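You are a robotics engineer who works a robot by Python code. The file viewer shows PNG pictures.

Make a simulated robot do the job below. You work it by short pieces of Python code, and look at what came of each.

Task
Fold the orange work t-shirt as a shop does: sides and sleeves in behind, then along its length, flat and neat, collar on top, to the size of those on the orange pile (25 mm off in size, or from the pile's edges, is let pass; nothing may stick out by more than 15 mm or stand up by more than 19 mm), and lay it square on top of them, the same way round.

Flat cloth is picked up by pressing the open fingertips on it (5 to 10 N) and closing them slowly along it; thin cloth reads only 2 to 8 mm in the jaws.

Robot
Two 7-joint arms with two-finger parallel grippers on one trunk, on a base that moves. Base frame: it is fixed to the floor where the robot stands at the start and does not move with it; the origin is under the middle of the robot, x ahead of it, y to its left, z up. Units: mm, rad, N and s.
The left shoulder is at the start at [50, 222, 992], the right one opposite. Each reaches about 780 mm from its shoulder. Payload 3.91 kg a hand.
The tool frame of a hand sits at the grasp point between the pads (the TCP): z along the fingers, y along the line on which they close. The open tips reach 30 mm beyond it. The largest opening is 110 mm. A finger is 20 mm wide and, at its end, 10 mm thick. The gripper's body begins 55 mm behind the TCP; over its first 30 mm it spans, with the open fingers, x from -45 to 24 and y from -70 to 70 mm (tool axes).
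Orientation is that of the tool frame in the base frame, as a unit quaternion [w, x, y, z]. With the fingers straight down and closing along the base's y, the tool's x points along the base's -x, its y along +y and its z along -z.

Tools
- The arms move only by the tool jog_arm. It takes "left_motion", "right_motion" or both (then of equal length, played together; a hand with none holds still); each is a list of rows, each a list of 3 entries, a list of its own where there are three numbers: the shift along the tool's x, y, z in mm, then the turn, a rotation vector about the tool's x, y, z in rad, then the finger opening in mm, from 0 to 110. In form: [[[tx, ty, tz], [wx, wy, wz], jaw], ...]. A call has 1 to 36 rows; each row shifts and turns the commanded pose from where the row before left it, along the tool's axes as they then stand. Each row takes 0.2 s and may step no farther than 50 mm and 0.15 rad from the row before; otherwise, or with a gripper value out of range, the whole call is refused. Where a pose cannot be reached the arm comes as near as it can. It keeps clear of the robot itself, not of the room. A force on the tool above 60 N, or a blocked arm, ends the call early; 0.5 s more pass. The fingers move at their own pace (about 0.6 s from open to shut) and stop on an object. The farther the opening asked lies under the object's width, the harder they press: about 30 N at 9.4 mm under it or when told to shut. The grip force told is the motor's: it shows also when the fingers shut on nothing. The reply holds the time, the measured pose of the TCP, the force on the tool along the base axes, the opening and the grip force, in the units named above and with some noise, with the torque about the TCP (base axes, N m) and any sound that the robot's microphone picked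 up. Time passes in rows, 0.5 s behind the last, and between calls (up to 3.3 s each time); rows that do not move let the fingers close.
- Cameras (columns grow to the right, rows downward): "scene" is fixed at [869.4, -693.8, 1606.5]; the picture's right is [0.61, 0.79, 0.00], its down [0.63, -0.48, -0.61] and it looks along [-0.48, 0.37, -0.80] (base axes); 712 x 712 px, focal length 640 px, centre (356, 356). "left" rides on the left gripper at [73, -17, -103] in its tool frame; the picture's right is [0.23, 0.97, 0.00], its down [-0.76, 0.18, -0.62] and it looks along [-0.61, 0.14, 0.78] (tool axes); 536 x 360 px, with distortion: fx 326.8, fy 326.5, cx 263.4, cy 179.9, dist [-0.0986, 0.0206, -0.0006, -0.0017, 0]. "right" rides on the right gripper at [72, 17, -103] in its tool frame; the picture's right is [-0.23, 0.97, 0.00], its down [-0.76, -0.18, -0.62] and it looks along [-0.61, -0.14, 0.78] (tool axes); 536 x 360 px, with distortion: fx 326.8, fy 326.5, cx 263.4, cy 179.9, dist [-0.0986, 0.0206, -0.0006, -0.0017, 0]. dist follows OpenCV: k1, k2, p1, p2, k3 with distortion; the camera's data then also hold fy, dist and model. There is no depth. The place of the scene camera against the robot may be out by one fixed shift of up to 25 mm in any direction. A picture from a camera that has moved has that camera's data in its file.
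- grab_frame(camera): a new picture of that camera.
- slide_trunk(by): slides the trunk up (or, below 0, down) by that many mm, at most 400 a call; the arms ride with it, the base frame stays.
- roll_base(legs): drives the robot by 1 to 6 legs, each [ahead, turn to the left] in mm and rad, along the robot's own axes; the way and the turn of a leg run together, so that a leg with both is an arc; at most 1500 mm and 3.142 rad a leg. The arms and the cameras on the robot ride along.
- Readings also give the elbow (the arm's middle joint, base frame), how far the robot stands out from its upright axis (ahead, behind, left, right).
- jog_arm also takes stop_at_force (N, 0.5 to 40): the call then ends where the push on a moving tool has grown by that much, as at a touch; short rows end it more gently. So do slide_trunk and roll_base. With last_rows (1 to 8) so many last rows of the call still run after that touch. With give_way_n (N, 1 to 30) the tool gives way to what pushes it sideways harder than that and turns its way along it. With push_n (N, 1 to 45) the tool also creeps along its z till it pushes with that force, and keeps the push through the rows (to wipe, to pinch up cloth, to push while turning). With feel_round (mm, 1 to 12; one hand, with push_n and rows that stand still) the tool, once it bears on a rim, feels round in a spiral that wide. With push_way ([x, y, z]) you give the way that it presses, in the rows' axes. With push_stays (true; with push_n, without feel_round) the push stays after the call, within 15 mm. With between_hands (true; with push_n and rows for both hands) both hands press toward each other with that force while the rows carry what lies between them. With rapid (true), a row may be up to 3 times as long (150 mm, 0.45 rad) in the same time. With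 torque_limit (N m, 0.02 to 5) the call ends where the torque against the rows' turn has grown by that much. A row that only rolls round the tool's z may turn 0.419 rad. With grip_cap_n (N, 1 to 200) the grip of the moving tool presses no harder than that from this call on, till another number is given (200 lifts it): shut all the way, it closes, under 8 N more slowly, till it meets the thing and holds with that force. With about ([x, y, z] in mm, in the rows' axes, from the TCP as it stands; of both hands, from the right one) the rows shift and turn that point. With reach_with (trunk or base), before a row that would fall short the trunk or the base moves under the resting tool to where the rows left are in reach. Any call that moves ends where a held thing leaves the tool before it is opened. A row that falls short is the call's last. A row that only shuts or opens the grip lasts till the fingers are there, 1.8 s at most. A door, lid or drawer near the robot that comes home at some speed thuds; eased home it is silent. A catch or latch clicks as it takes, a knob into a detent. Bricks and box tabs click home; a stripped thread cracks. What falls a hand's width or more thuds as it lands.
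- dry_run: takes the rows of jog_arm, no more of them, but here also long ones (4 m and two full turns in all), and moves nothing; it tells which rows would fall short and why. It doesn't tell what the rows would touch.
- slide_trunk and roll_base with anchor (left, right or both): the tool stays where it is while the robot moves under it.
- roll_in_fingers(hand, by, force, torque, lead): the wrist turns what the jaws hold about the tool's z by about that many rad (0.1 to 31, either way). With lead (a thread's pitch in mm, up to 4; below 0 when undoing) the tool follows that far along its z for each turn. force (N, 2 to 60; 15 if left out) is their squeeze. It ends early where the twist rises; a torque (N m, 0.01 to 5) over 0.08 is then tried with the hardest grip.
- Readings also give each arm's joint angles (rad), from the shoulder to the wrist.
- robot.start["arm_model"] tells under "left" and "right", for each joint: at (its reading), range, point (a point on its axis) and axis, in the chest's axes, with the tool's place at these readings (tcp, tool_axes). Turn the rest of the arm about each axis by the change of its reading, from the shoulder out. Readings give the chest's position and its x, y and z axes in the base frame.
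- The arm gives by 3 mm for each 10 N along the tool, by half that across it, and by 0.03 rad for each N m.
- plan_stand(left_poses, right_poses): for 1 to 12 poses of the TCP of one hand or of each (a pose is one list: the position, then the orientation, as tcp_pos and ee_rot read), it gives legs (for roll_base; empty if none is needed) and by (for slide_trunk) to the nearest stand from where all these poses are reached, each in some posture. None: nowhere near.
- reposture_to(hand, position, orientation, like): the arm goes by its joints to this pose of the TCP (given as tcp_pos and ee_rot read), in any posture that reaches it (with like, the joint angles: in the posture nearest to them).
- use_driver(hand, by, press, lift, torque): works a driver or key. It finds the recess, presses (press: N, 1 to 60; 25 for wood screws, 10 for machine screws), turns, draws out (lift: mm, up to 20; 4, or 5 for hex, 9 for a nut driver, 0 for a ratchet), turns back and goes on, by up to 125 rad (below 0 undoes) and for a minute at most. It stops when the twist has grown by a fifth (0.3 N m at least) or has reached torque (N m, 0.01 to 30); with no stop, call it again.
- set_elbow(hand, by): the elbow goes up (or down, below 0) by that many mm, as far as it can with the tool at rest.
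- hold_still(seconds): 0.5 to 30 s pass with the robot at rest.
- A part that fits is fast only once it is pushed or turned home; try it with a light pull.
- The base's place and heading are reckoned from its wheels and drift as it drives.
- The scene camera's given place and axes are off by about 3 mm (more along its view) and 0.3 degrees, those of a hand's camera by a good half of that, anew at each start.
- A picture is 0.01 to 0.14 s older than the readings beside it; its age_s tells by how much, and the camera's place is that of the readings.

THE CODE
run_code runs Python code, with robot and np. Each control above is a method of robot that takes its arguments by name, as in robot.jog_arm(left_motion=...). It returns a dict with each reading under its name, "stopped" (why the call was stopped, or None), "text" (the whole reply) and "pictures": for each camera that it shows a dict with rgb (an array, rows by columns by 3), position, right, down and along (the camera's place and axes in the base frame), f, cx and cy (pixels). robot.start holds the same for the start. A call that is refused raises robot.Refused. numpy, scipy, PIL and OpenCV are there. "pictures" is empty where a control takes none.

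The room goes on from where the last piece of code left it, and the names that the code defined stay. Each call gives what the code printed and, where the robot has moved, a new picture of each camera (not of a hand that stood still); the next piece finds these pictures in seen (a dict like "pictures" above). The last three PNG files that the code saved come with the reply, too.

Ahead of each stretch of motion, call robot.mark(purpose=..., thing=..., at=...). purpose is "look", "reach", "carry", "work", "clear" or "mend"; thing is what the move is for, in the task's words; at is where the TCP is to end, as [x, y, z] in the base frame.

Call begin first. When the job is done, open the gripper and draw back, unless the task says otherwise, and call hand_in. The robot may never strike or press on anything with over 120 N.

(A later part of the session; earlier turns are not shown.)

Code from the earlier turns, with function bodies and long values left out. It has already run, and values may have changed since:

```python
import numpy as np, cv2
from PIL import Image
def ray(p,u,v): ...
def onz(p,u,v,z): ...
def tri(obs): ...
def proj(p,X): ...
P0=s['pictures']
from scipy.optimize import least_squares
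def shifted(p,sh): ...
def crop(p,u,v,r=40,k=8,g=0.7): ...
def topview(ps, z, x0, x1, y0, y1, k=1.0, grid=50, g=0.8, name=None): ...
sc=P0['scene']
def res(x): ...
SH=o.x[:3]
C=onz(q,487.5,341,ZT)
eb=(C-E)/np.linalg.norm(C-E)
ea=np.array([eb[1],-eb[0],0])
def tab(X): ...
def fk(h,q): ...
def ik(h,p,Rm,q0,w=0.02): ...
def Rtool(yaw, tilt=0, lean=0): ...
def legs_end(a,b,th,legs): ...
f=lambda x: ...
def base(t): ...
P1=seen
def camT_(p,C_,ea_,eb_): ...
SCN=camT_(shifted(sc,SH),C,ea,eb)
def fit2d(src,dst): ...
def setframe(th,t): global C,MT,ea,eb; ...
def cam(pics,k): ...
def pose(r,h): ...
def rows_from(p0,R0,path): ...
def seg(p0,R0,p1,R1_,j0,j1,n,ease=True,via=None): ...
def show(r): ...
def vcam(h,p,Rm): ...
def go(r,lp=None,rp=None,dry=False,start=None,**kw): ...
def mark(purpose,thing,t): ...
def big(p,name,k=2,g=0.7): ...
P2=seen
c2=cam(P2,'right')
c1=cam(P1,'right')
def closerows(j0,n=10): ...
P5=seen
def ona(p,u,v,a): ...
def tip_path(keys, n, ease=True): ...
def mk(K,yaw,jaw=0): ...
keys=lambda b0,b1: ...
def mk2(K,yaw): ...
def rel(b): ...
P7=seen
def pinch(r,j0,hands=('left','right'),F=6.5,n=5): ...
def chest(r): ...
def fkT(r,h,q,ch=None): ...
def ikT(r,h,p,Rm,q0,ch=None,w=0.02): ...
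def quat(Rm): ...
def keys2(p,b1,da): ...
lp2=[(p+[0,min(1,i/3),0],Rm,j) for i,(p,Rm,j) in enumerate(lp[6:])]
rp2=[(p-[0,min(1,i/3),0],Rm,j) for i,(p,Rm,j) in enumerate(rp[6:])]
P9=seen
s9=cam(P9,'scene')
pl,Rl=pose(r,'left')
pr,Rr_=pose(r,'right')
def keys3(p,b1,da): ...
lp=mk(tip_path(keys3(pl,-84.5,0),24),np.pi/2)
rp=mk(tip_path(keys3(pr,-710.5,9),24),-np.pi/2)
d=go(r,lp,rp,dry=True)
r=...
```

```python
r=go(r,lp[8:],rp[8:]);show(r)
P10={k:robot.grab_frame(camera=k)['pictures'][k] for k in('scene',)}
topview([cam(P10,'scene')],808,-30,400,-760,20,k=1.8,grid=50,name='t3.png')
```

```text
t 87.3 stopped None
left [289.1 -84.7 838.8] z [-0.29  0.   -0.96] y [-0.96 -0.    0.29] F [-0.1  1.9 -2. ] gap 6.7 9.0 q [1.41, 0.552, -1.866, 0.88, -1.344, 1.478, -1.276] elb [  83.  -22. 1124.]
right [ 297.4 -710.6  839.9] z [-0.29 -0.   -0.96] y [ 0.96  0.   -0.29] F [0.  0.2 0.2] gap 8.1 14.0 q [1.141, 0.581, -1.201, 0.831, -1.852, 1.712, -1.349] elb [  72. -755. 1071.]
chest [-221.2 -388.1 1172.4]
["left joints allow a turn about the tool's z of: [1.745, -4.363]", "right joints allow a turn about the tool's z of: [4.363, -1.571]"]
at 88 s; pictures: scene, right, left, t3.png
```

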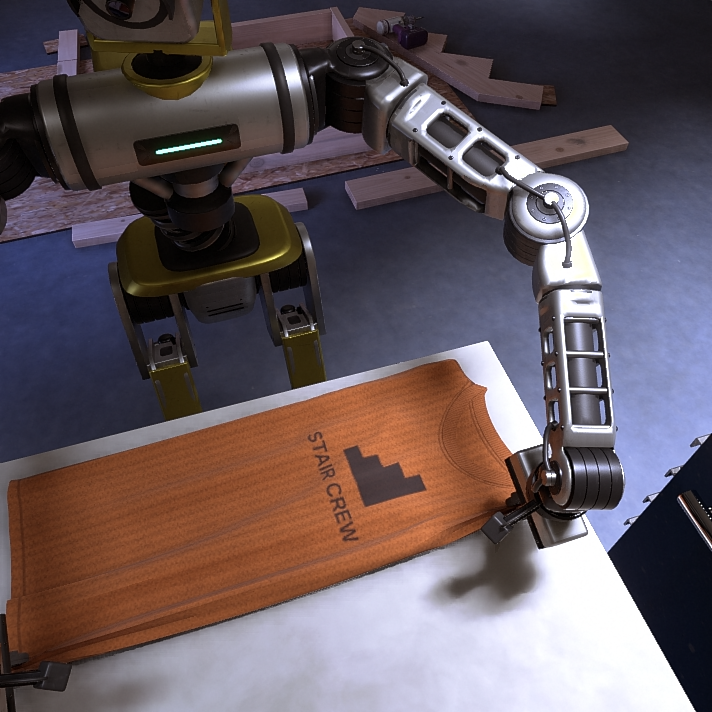

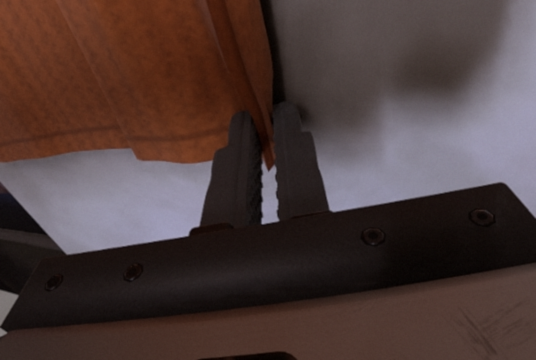

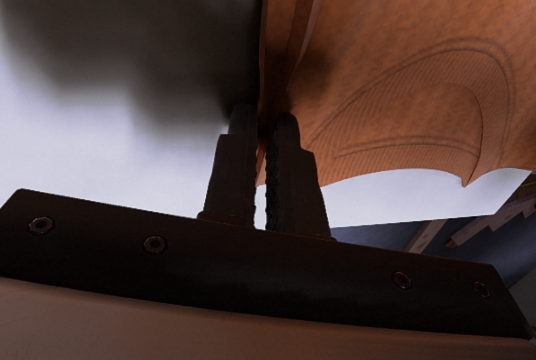

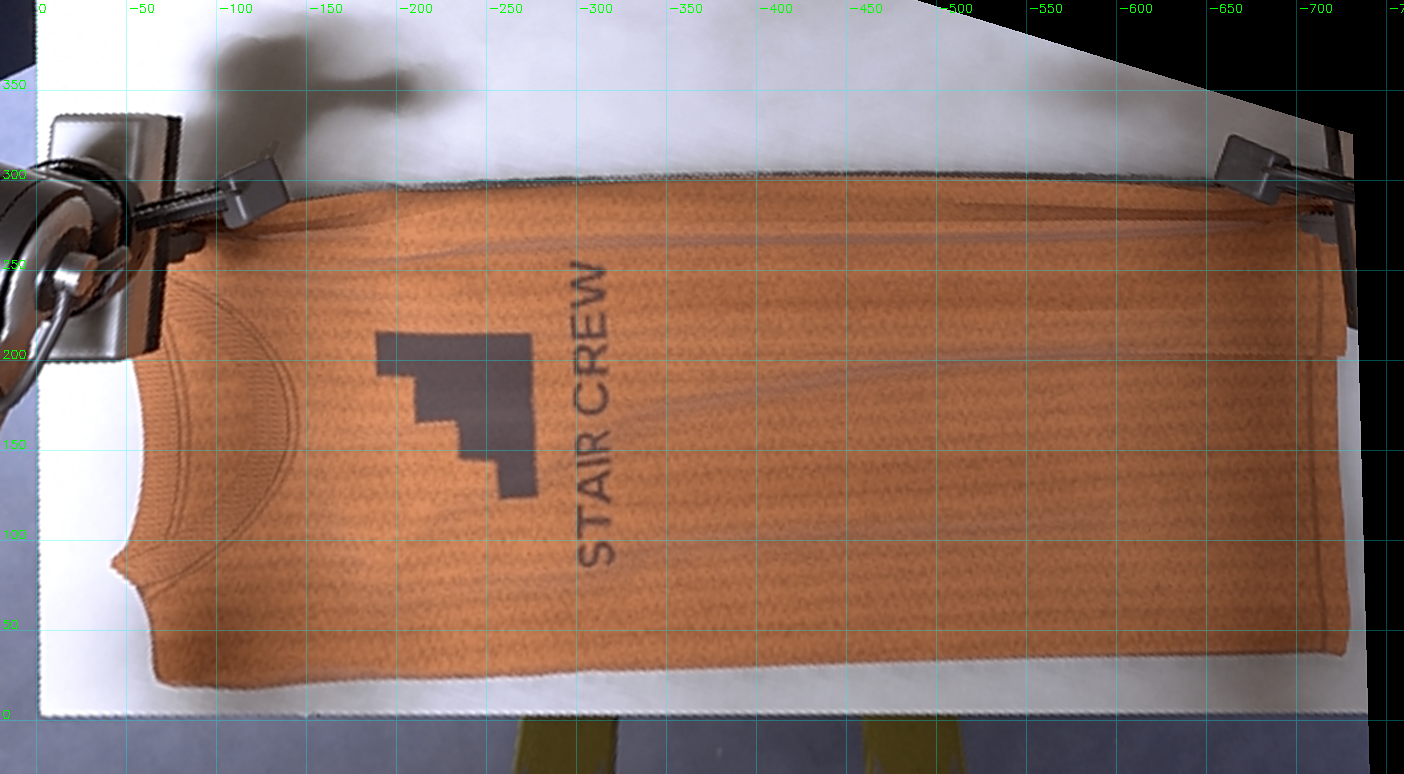

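```python
P10=seen;R10=r
Image.fromarray(np.hstack([crop(P10['right'],150,110,90,4,0.55),crop(P10['scene'],60,600,72,5,0.8)])).save('c.png')
big(P10['scene'],'s.png',2,0.9)
```

```text
at 88 s; pictures: c.png, s.png
```

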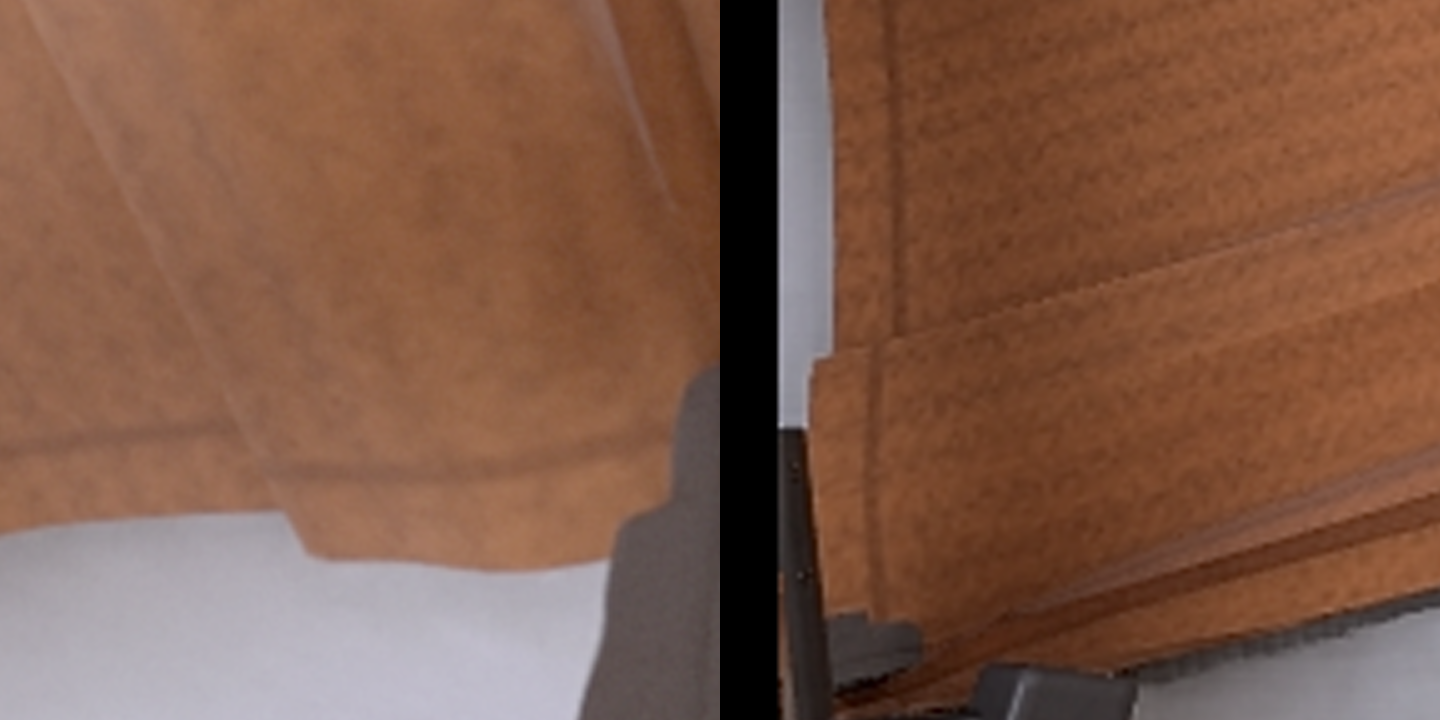

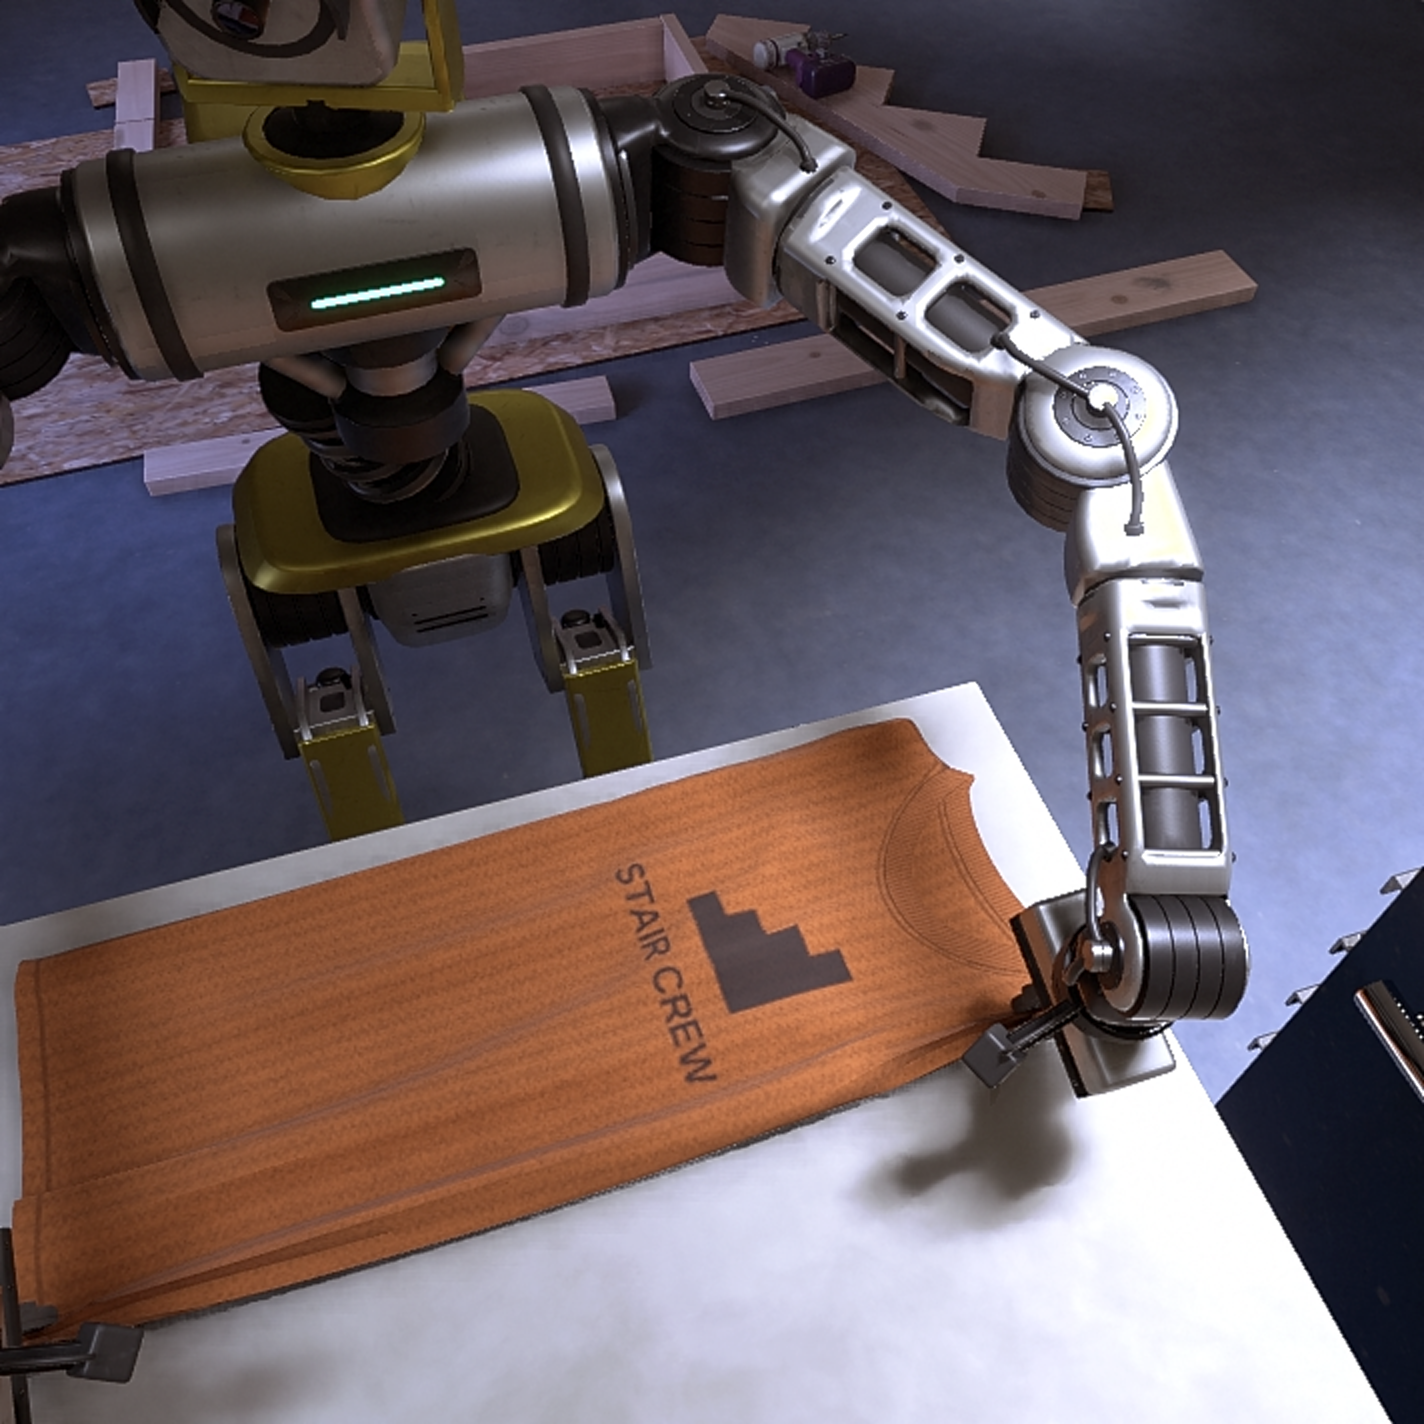

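```python
def bright(p,g=0.45,k=1.4):
    return cv2.resize((255*(p['rgb']/255.)**g).astype(np.uint8),None,fx=k,fy=k,interpolation=cv2.INTER_CUBIC)
Image.fromarray(np.vstack([np.hstack([bright(P1['right']),bright(P2['right'])]),np.hstack([bright(P5['right']),bright(P9['right'])]),np.hstack([bright(P10['right']),bright(P7['right'])])])).save('c.png')
c10=cam(P10,'right');c9r=cam(P9,'right');c7=cam(P7,'right')
print(tri([(c1,48,87),(c2,7,180)]))
for c,uv in[(c1,(48,87)),(c1,(0,97)),(c2,(7,180)),(c2,(26,272))]:
    print([np.round(onz(c,*uv,z)) for z in(0,400,600,750)])
```

```text
(array([   71.34295274, -1100.65951809,   796.64435579]), [0.5, 0.5])
[array([  262., -1724.,     0.]), array([  166., -1411.,   400.]), array([  118., -1254.,   600.]), array([   82., -1137.,   750.])]
[array([  248., -1963.,     0.]), array([  156., -1573.,   400.]), array([  111., -1378.,   600.]), array([   77., -1231.,   750.])]
[array([ -125., -1904.,     0.]), array([  -26., -1501.,   400.]), array([   23., -1299.,   600.]), array([   60., -1148.,   750.])]
[array([ -132., -2679.,     0.]), array([  -31., -2023.,   400.]), array([   20., -1695.,   600.]), array([   57., -1448.,   750.])]
at 88 s; pictures: c.png
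```

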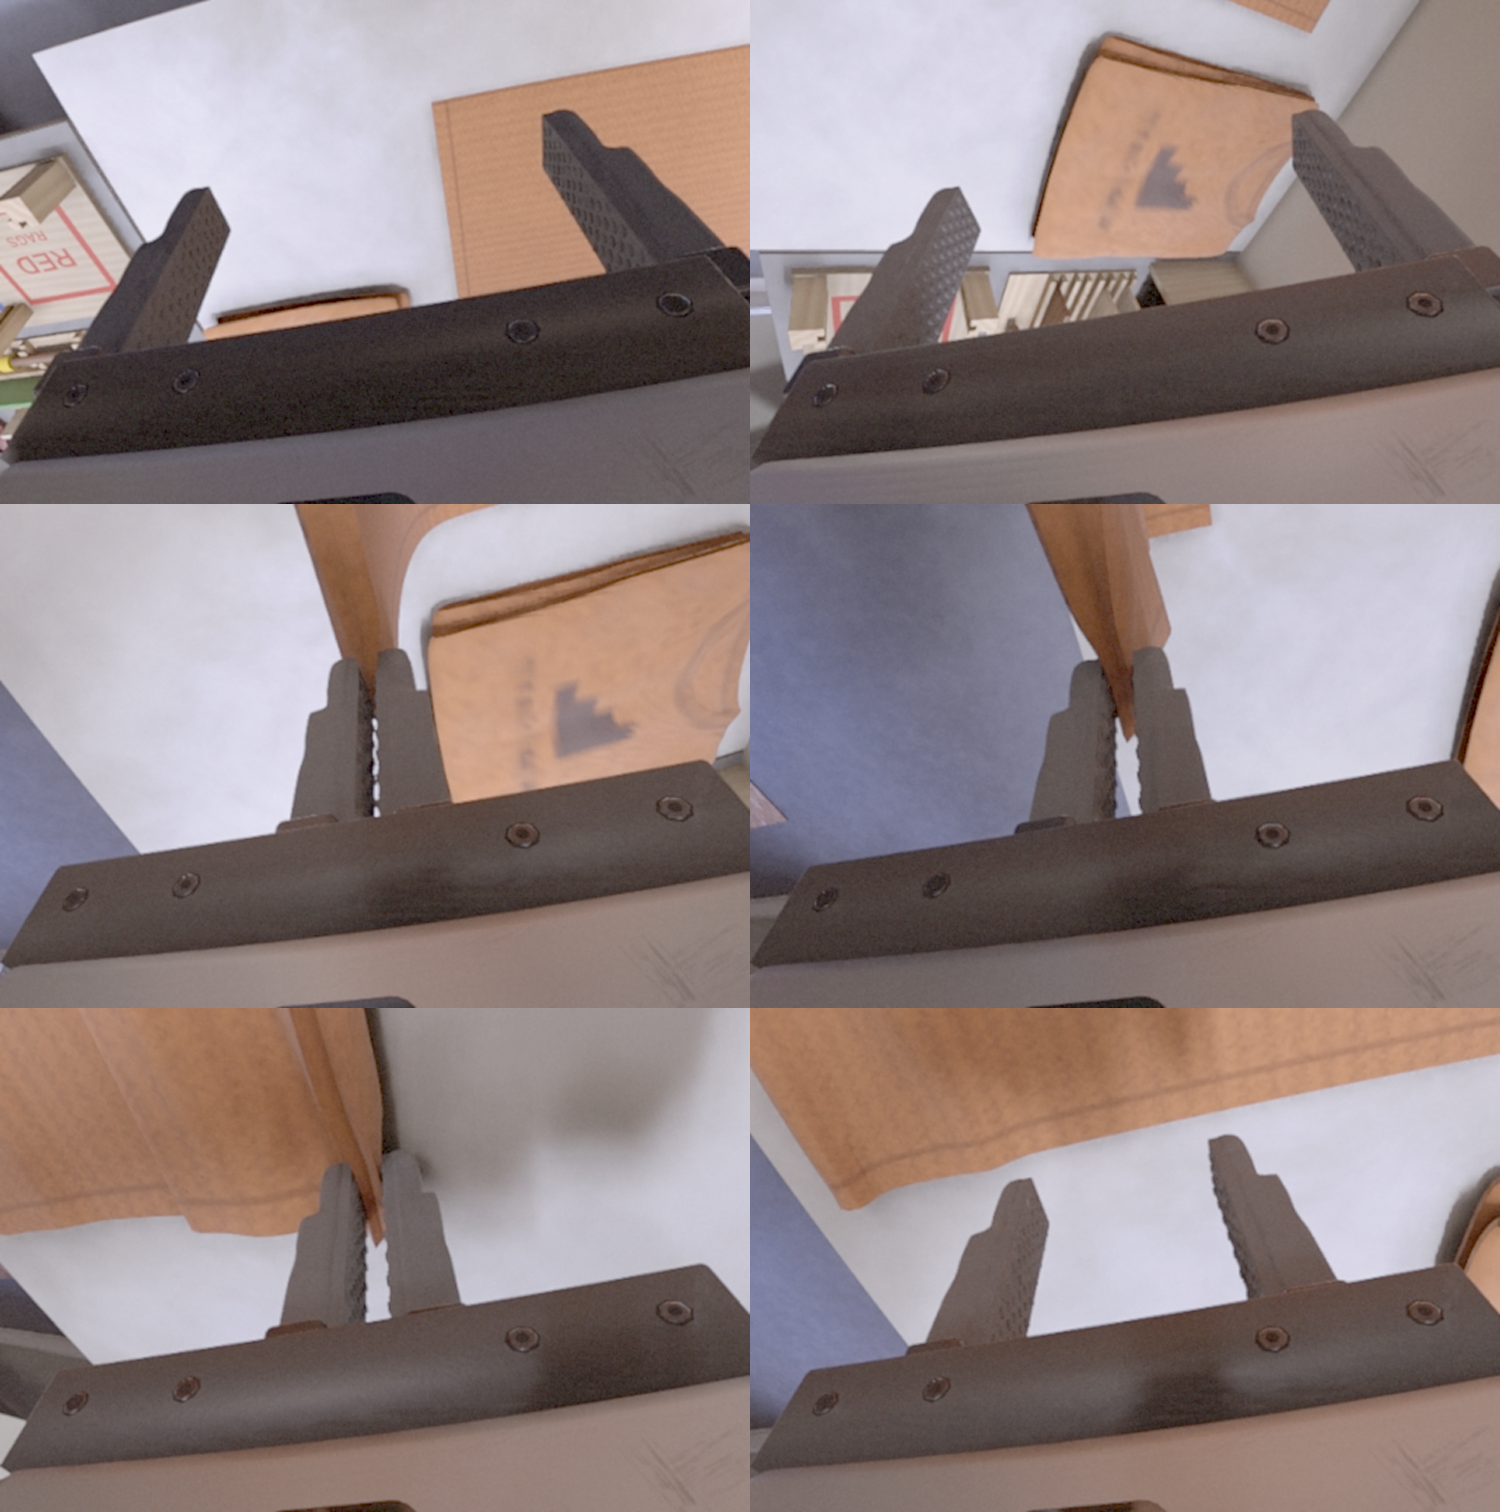

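```python
def sym(uvR,uvL,r,p=SCN):
    c,Rc=chest(r)
    def f(x):
        out=[]
        for sg,uv in((-1,uvR),(1,uvL)):
            X=np.array([c[0],c[1],0])+Rc@np.array([x[0],sg*x[1],0])+[0,0,x[2]];u,v=proj(p,X);out+=[u-uv[0],v-uv[1]]
        return np.array(out,float)
    o=least_squares(f,[0,100,700]);return np.round(o.x),np.round(o.fun,1)
print('thigh',sym((150,371),(318,330),r),sym((188.5,363.5),(282.5,338.5),r))
print('waist',sym((145,297),(297,262),r))
def rel2(a,b,db,y0,y1):
    K=[(a+.5,b,10,-.29,16,0),(a+1,b,11.5,-.27,29,0),(a+2,b,13.5,-.23,42,0),(a+3,b,18,-.19,54,0),(a+3,b,28,-.13,56,0),(a+2,b+db*.01,44,-.08,56,0),(a-1,b+db*.08,64,-.04,56,.05),(a-4,b+db*.25,84,0,56,.2),(a-7,b+db*.5,100,0,56,.45),(a-9,b+db*.78,110,0,56,.75),(a-10,b+db,114,0,56,1)]
    out=[]
    for k in K:
        Rm=Rtool(y0+(y1-y0)*k[5],k[3]);out.append((np.array([k[0],k[1],802+k[2]])-30*Rm[:,2],Rm,k[4]))
    return out
lp=rel2(280,-84.5,-50,np.pi/2,np.pi/2+.35);rp=rel2(289,-710.5,70,-np.pi/2,-np.pi/2+.35)
for i in range(6,11): lp[i]=(lp[i][0]+np.array([-[3,12,30,52,70][i-6],0,0]),lp[i][1],lp[i][2])
d=go(r,lp,rp,dry=True)
if 'every row' in d['text']:
    mark("clear","orange work t-shirt",(279,-640,946))
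    r=go(r,lp,rp);show(r)
    P11={k:robot.grab_frame(camera=k)['pictures'][k] for k in('scene',)}
    topview([cam(P11,'scene')],808,-30,400,-760,20,k=1.8,grid=50,name='t3.png')
```

```text
thigh (array([-84., 178., 550.]), array([ 0. ,  0.1, -0. , -0.1])) (array([-101.,  102.,  526.]), array([-0.2, -0.9,  0.2,  0.9]))
waist (array([ 215.,   92., 1054.]), array([-0.1, -0.4,  0.1,  0.5]))
every row is in reach
t 90.3 stopped None
left [ 199.6 -133.2  947.2] z [ 0. -0. -1.] y [-0.94 -0.34  0.  ] F [ 0.4  0.8 -0.9] gap 56.5 0.1 q [1.714, 0.977, -1.868, 1.887, -1.55, 1.374, -0.34] elb [   4.   73. 1192.]
right [ 279.8 -640.1  946.2] z [-0. -0. -1.] y [ 0.94  0.34 -0.  ] F [ 1.1 -0.8 -0.7] gap 57.1 0.0 q [1.203, 0.784, -1.141, 1.527, -1.841, 1.721, -1.243] elb [  46. -804. 1099.]
chest [-221.1 -388.2 1172.2]
["left joints allow a turn about the tool's z of: [2.618, -3.316]", "right joints allow a turn about the tool's z of: [4.363, -1.745]"]
at 90 s; pictures: scene, right, left, t3.png
```

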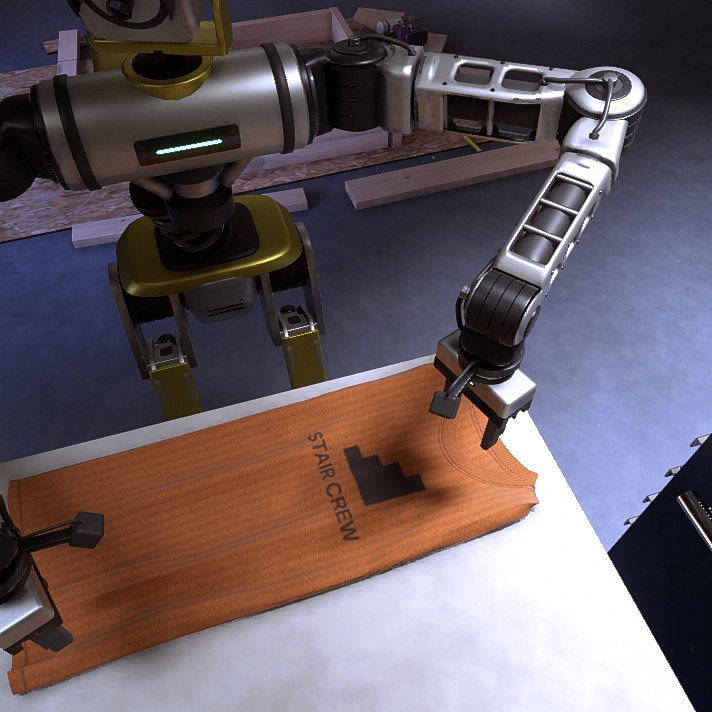

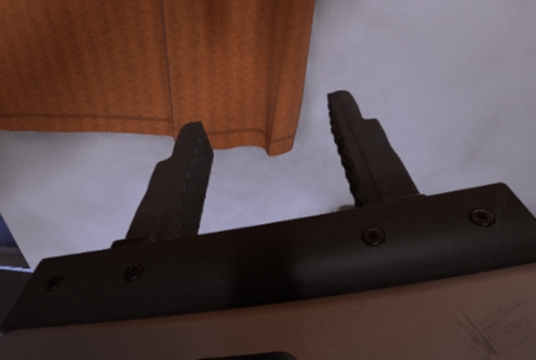

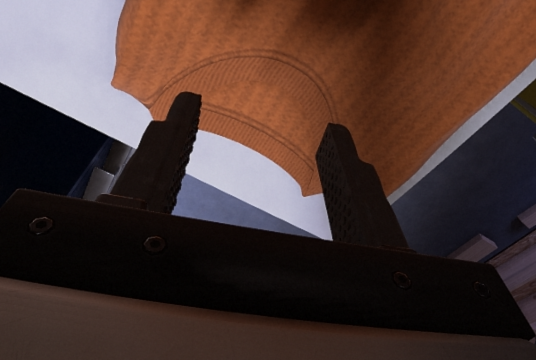

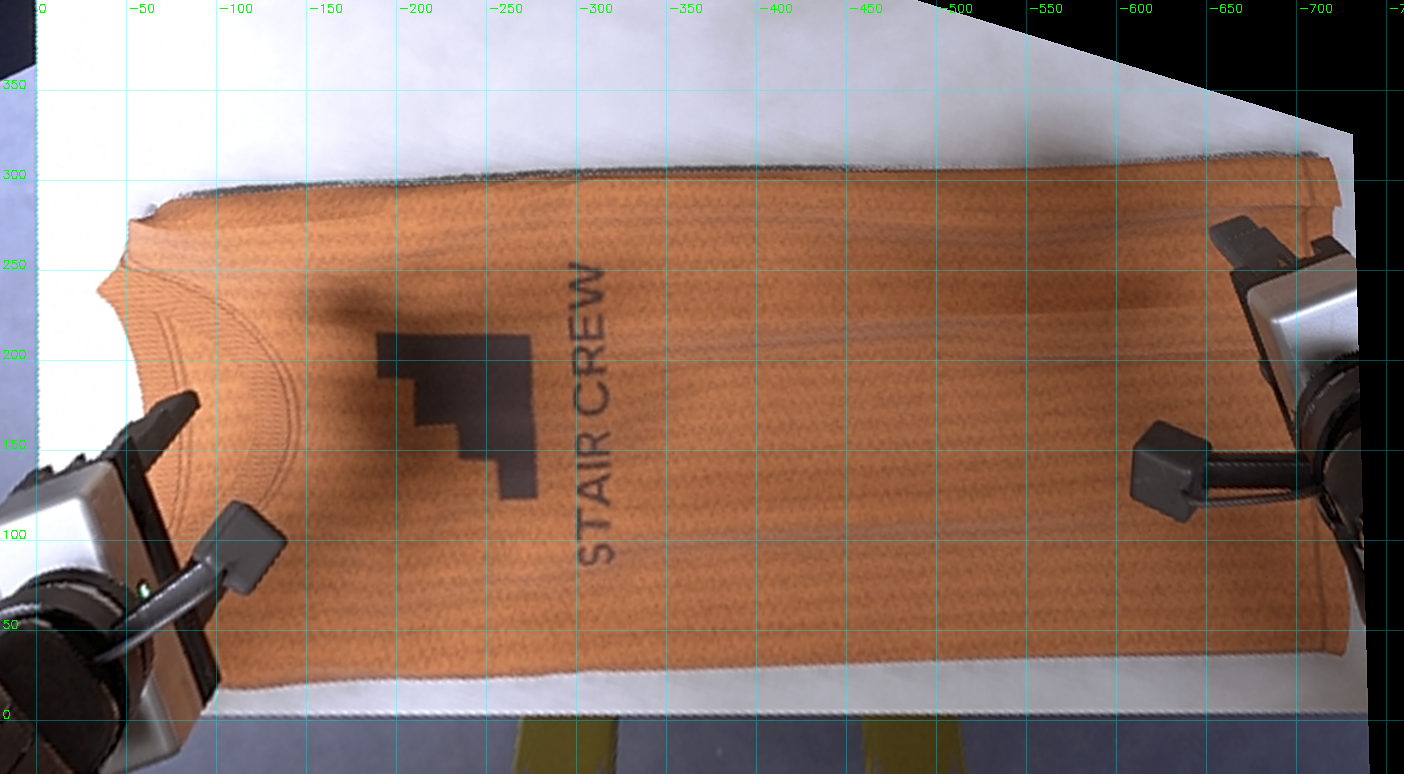

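```python
P11=seen;R11=r
Image.fromarray(np.hstack([crop(P0['scene'],360,270,140,3,0.6),crop(P11['scene'],230,300,140,3,0.6)])).save('c.png')
a=np.hstack([crop(P11['scene'],505,500,45,8),crop(P11['left'],140,90,45,8)]);b=np.hstack([crop(P11['scene'],50,665,45,8),crop(P11['right'],260,120,45,8)])
Image.fromarray(np.vstack([a,b])).save('t1.png')
```

```text
at 90 s; pictures: c.png, t1.png
```

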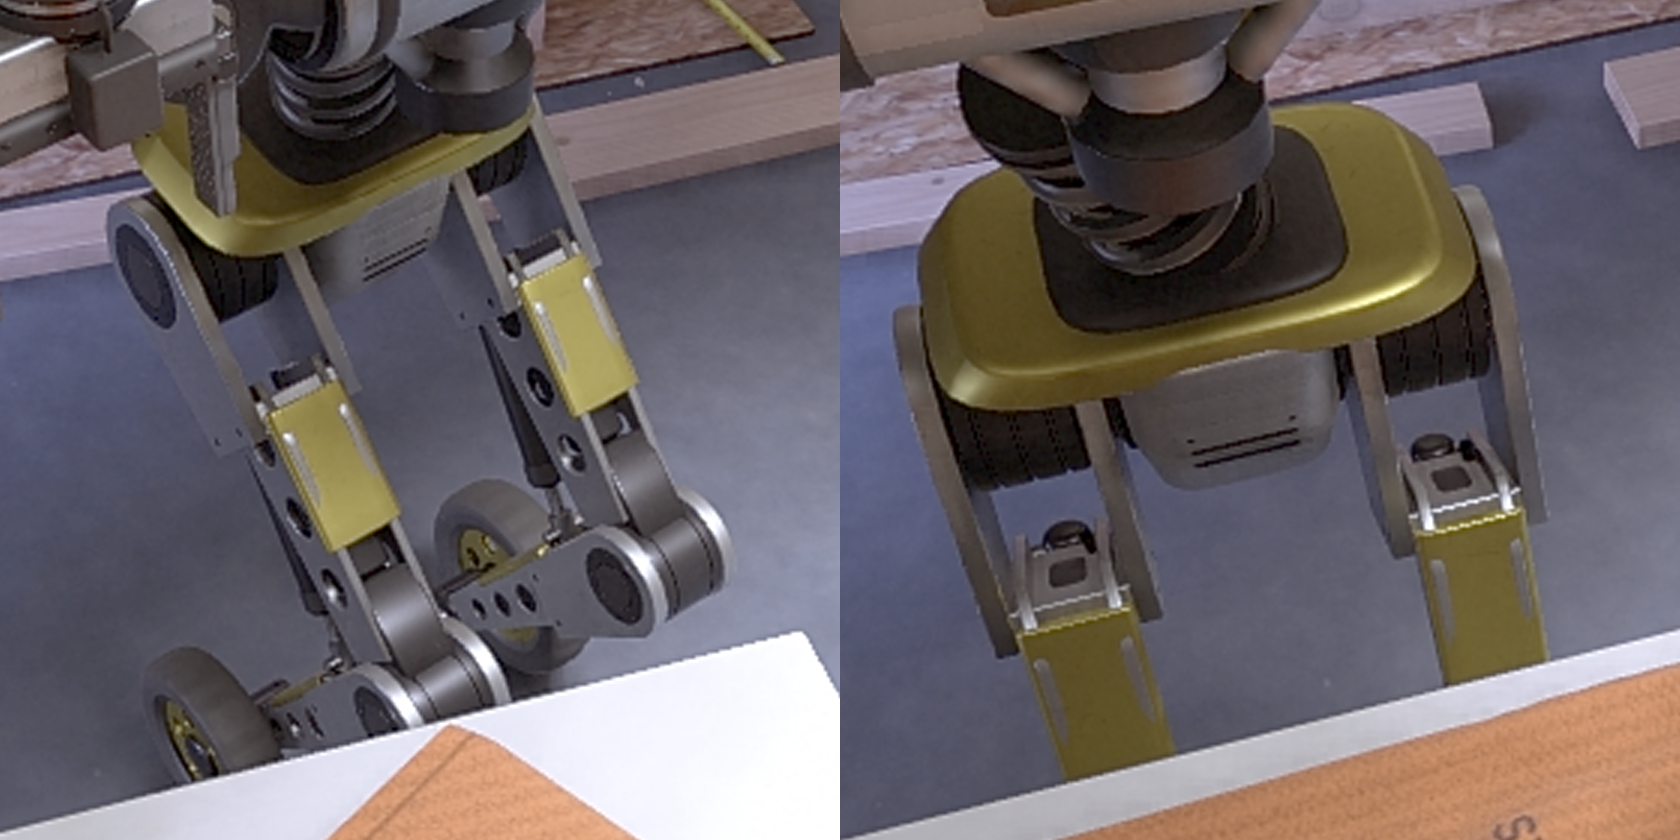

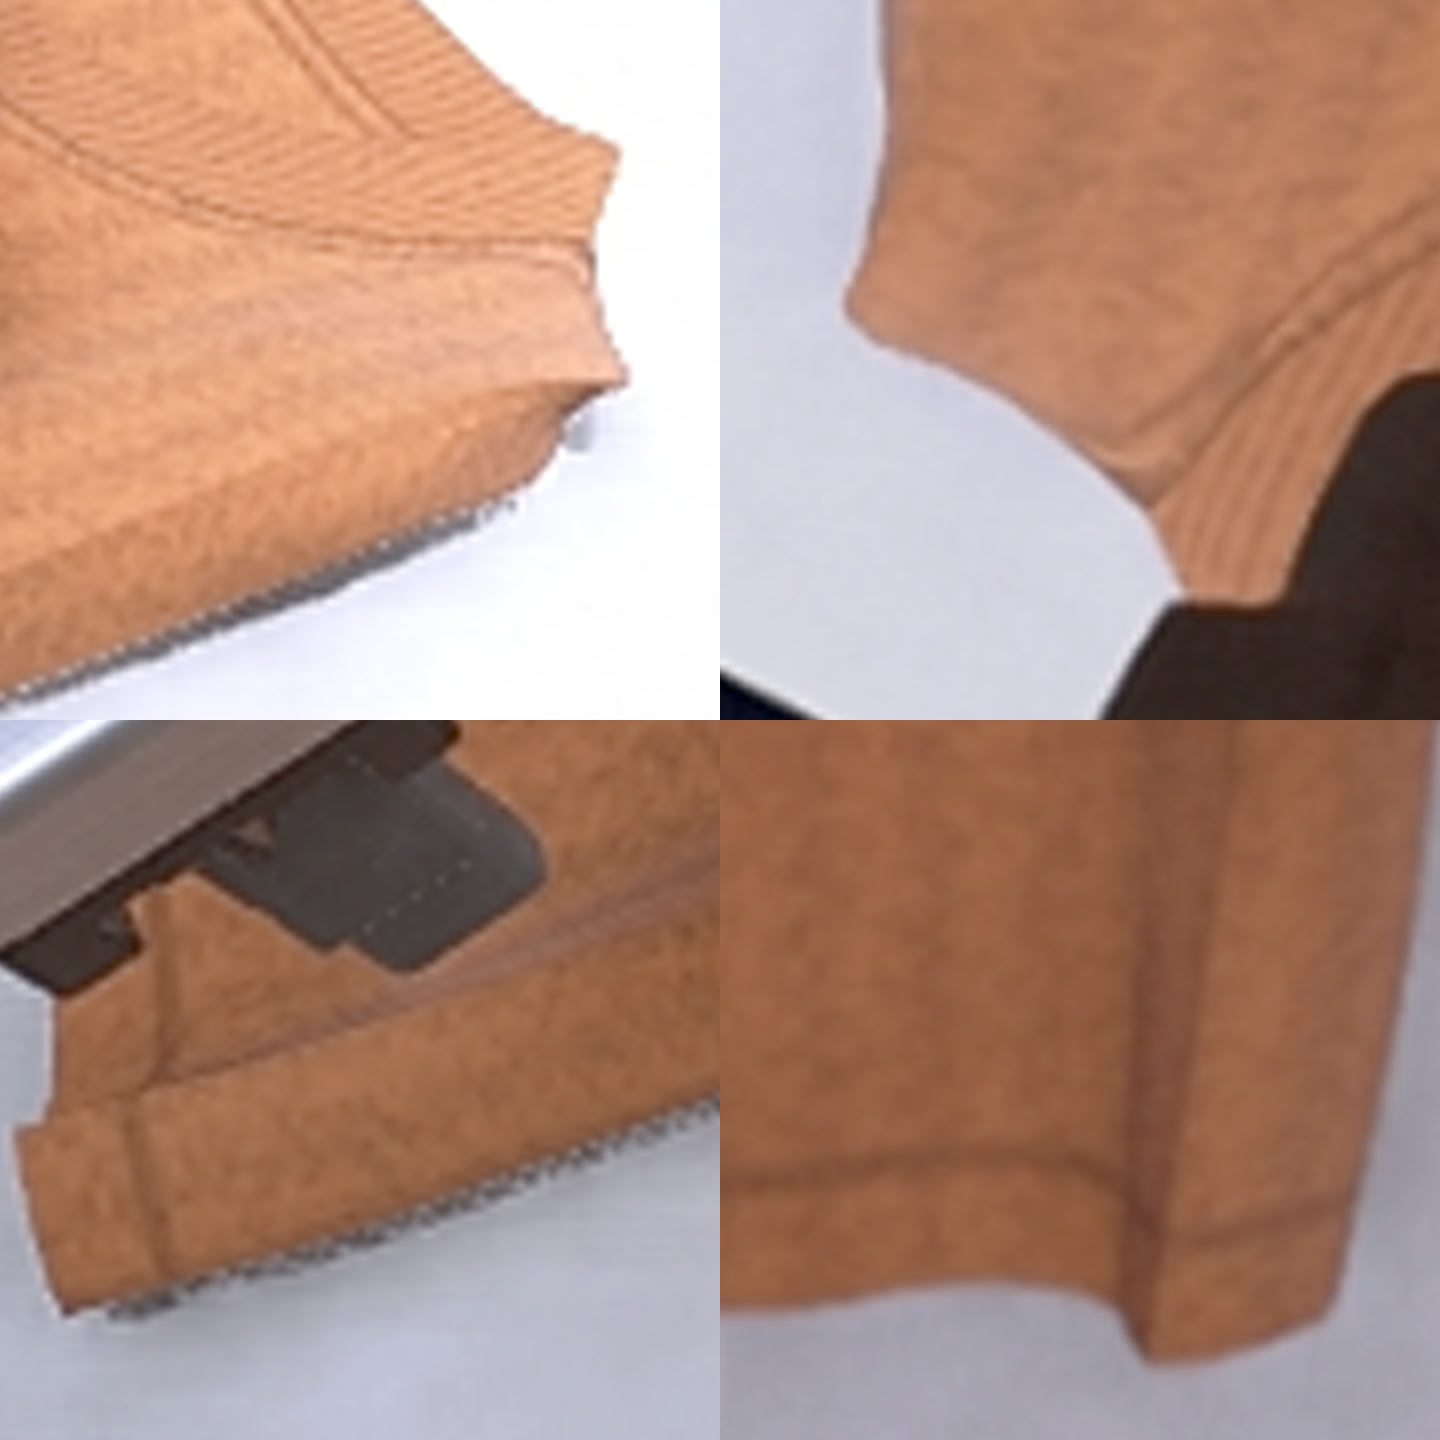

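```python
s11,l11,r11=cam(P11,'scene'),cam(P11,'left'),cam(P11,'right')
print('shoulder corner',tri([(s11,460+627/8,455+378/8),(l11,95+(845-720)/8,45+305/8)]))
print('neck',tri([(s11,460+595/8,455+245/8),(l11,95+(1148-720)/8,45+510/8)]))
print('hem ridge',tri([(s11,5+16/8,620+(1130-720)/8),(r11,215+(1150-720)/8,75+(1363-720)/8)]))
print('hem corner',tri([(s11,5+65/8,620+(1312-720)/8),(r11,215+(1330-720)/8,75+(1320-720)/8)]))
print('collar tip near',onz(l11,303,196,808),'far',onz(s11,537.5,474,808))
# robot outline
r0={'chest position':list(C*[1,1,0]+ea*tab_old[0]+eb*tab_old[1]+[0,0,992])} if False else None
def sym0(uvR,uvL):
    p=shifted(sc,SH)
    def f(x):
        out=[]
        for sg,uv in((-1,uvR),(1,uvL)):
            u,v=proj(p,[x[0],sg*x[1],x[2]]);out+=[u-uv[0],v-uv[1]]
        return np.array(out,float)
    o=least_squares(f,[0,100,700]);return np.round(o.x),np.round(o.fun,1)
f0=lambda u,v:(220+u/3,130+v/3)
print('plate top outer',sym0(f0(270,413),f0(582,255)),'inner',sym0(f0(337,382),f0(522,283)))
print('plate bottom outer',sym0(f0(331,551),f0(636,383)))
print('knee R outer/L outer',sym0(f0(378,710),f0(690,545)),'waist',sym0(f0(258,252),f0(525,128)))
f1=lambda u,v:(90+(u-840)/3,160+v/3)
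c,Rc=chest(r)
def ony(uv,y):
    o,d=ray(SCN,*uv);o=Rc.T@(o-c*[1,1,0]);d=Rc.T@d;return np.round(o+d*(y-o[1])/d[1])
for y in(150,160,170):print(y,ony(f1(1018,633),-y),ony(f1(1523,510),y))
```

```text
shoulder corner (array([283.88905198, -60.64648014, 826.68960089]), [1.0, 1.0])
neck (array([253.94317164, -46.19362034, 808.87325445]), [0.0, 0.0])
hem ridge (array([ 293.70447657, -714.68704017,  831.96600589]), [0.5, 0.5])
hem corner (array([ 314.06822965, -715.46690574,  816.87963962]), [1.0, 1.0])
collar tip near [ 91.50778754 -38.74152794 808.        ] far [239.11760217 -33.77549222 808.        ]
plate top outer (array([  9., 148., 608.]), array([ 0.4,  0.8, -0.5, -0.9])) inner (array([  9.,  89., 607.]), array([-0.1, -0.2,  0.1,  0.2]))
plate bottom outer (array([ 82., 150., 524.]), array([ 0.4,  0.6, -0.4, -0.7]))
knee R outer/L outer (array([154., 157., 398.]), array([ 1.9,  3.1, -2.1, -3.4])) waist (array([-36., 120., 714.]), array([ 0.4,  0.8, -0.4, -0.9]))
150 [  64. -150.  733.] [ 38. 150. 700.]
160 [  12. -160.  669.] [ -7. 160. 645.]
170 [ -39. -170.  606.] [-52. 170. 589.]
at 90 s; pictures: none, as the robot has not moved
```

```python
RL1=Rtool(np.pi);RR1=Rtool(0)
pl,Rl=pose(r,'left');pr,Rr_=pose(r,'right')
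lp=seg(pl,Rl,(266,-106,862),RL1,56,56,11,via=(250,-106,930))+[(np.array([271,-106,851]),RL1,56),(np.array([277,-106,844]),RL1,56),(np.array([281,-106,839]),RL1,56)]
rp=seg(pr,Rr_,(274,-671,862),RR1,56,56,11,via=(272,-671,930))+[(np.array([283,-671,852]),RR1,56),(np.array([294,-671,845]),RR1,56),(np.array([301,-671,840]),RR1,56)]
d=go(r,lp,rp,dry=True)
if 'every row' in d['text']:
    mark("work","far fold of the t-shirt",(301,-671,835))
    r=go(r,lp,rp);show(r)
    rows=[[[0,0,2],[0,0,0],56]]+[[[0,0,0],[0,0,0],56]]*6
    r=robot.jog_arm(left_motion=rows,right_motion=rows,push_n=12);show(r)
```

```text
every row is in reach
t 94.1 stopped None
left [ 280.6 -106.2  838.7] z [-0.  0. -1.] y [ 0. -1. -0.] F [-2.7 -0.6 -0.7] gap 53.6 0.1 q [1.461, 0.75, -1.892, 1.354, -1.567, 1.173, 0.604] elb [  52.   26. 1142.]
right [ 300.7 -670.7  839.5] z [-0. -0. -1.] y [ 0.  1. -0.] F [-1.2  0.2  0.6] gap 56.0 0.1 q [1.105, 0.742, -1.285, 1.272, -1.883, 1.44, -2.621] elb [  44. -794. 1074.]
chest [-221.2 -388.1 1173.3]
["left joints allow a turn about the tool's z of: [3.491, -2.269]", "right joints allow a turn about the tool's z of: [6.109, -0.349]"]
t 95.8 stopped None
left [ 281.1 -106.6  833. ] z [ 0. -0. -1.] y [ 0. -1.  0.] F [-1.   0.3 10.2] gap 56.3 0.1 q [1.445, 0.744, -1.89, 1.339, -1.571, 1.154, 0.599] elb [  53.   26. 1138.]
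right [ 301.  -671.   835.1] z [ 0. -0. -1.] y [ 0.01  1.   -0.  ] F [-2.5  0.4 13.6] gap 56.0 0.2 q [1.098, 0.735, -1.286, 1.257, -1.89, 1.426, -2.627] elb [  45. -792. 1072.]
chest [-223.3 -388.  1173.3]
["left joints allow a turn about the tool's z of: [3.491, -2.269]", "right joints allow a turn about the tool's z of: [6.109, -0.349]"]
at 96 s; pictures: scene, right, left
```

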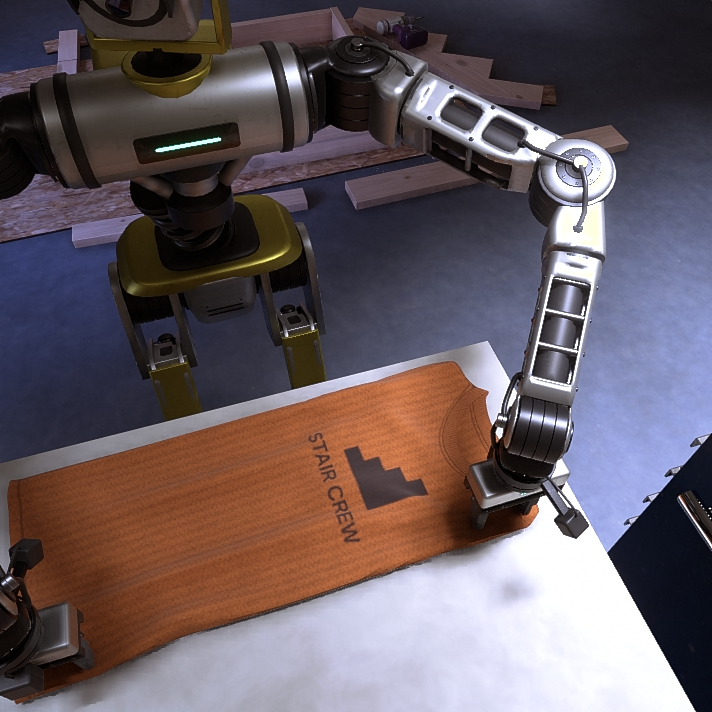

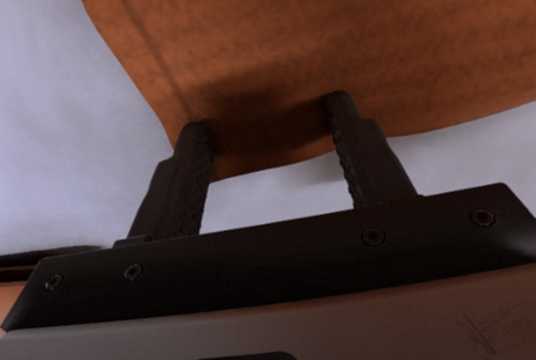

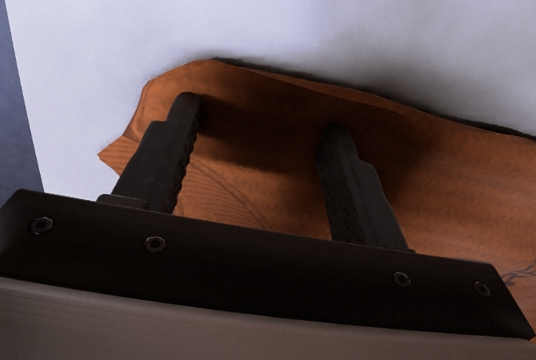

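```python
pl,Rl=pose(r,'left');pr,Rr_=pose(r,'right')
def spl(p0,pts,Rm,j,n): return [(k,Rm,j) for k in tip_path([p0]+pts,n)]
lp=spl(pl,[(280,-107,862),(255,-135,900),(150,-270,925),(70,-365,915)],RL1,56,13)
rp=spl(pr,[(301,-670,862),(298,-640,900),(290,-520,925),(285,-425,915)],RR1,56,13)
d=go(r,lp,rp,dry=True)
if 'every row' in d['text']:
    mark("reach","orange work t-shirt",(283,-393,835))
    r=go(r,lp,rp);show(r)
    P12={k:robot.grab_frame(camera=k)['pictures'][k] for k in('scene',)}
    topview([cam(P12,'scene')],808,-30,400,-760,20,k=1.8,grid=50,name='t3.png')
```

```text
every row is in reach
t 98.8 stopped None
left [  70.6 -365.6  909.8] z [-0.01  0.   -1.  ] y [ 0. -1. -0.] F [-0.7  0.4 -0.1] gap 56.5 0.0 q [1.58, 0.312, -1.831, 2.105, -1.688, 1.347, 1.791] elb [ 114.  -89. 1166.]
right [ 283.9 -425.6  909.7] z [-0.    0.01 -1.  ] y [-0.    1.    0.01] F [0.5 1.  0.4] gap 56.0 0.1 q [1.264, 0.244, -1.323, 1.283, -1.899, 1.641, -2.142] elb [ 114. -659. 1085.]
chest [-221.2 -388.1 1168.9]
["left joints allow a turn about the tool's z of: [4.712, -1.222]", "right joints allow a turn about the tool's z of: [5.411, -0.873]"]
at 99 s; pictures: scene, right, left, t3.png
```

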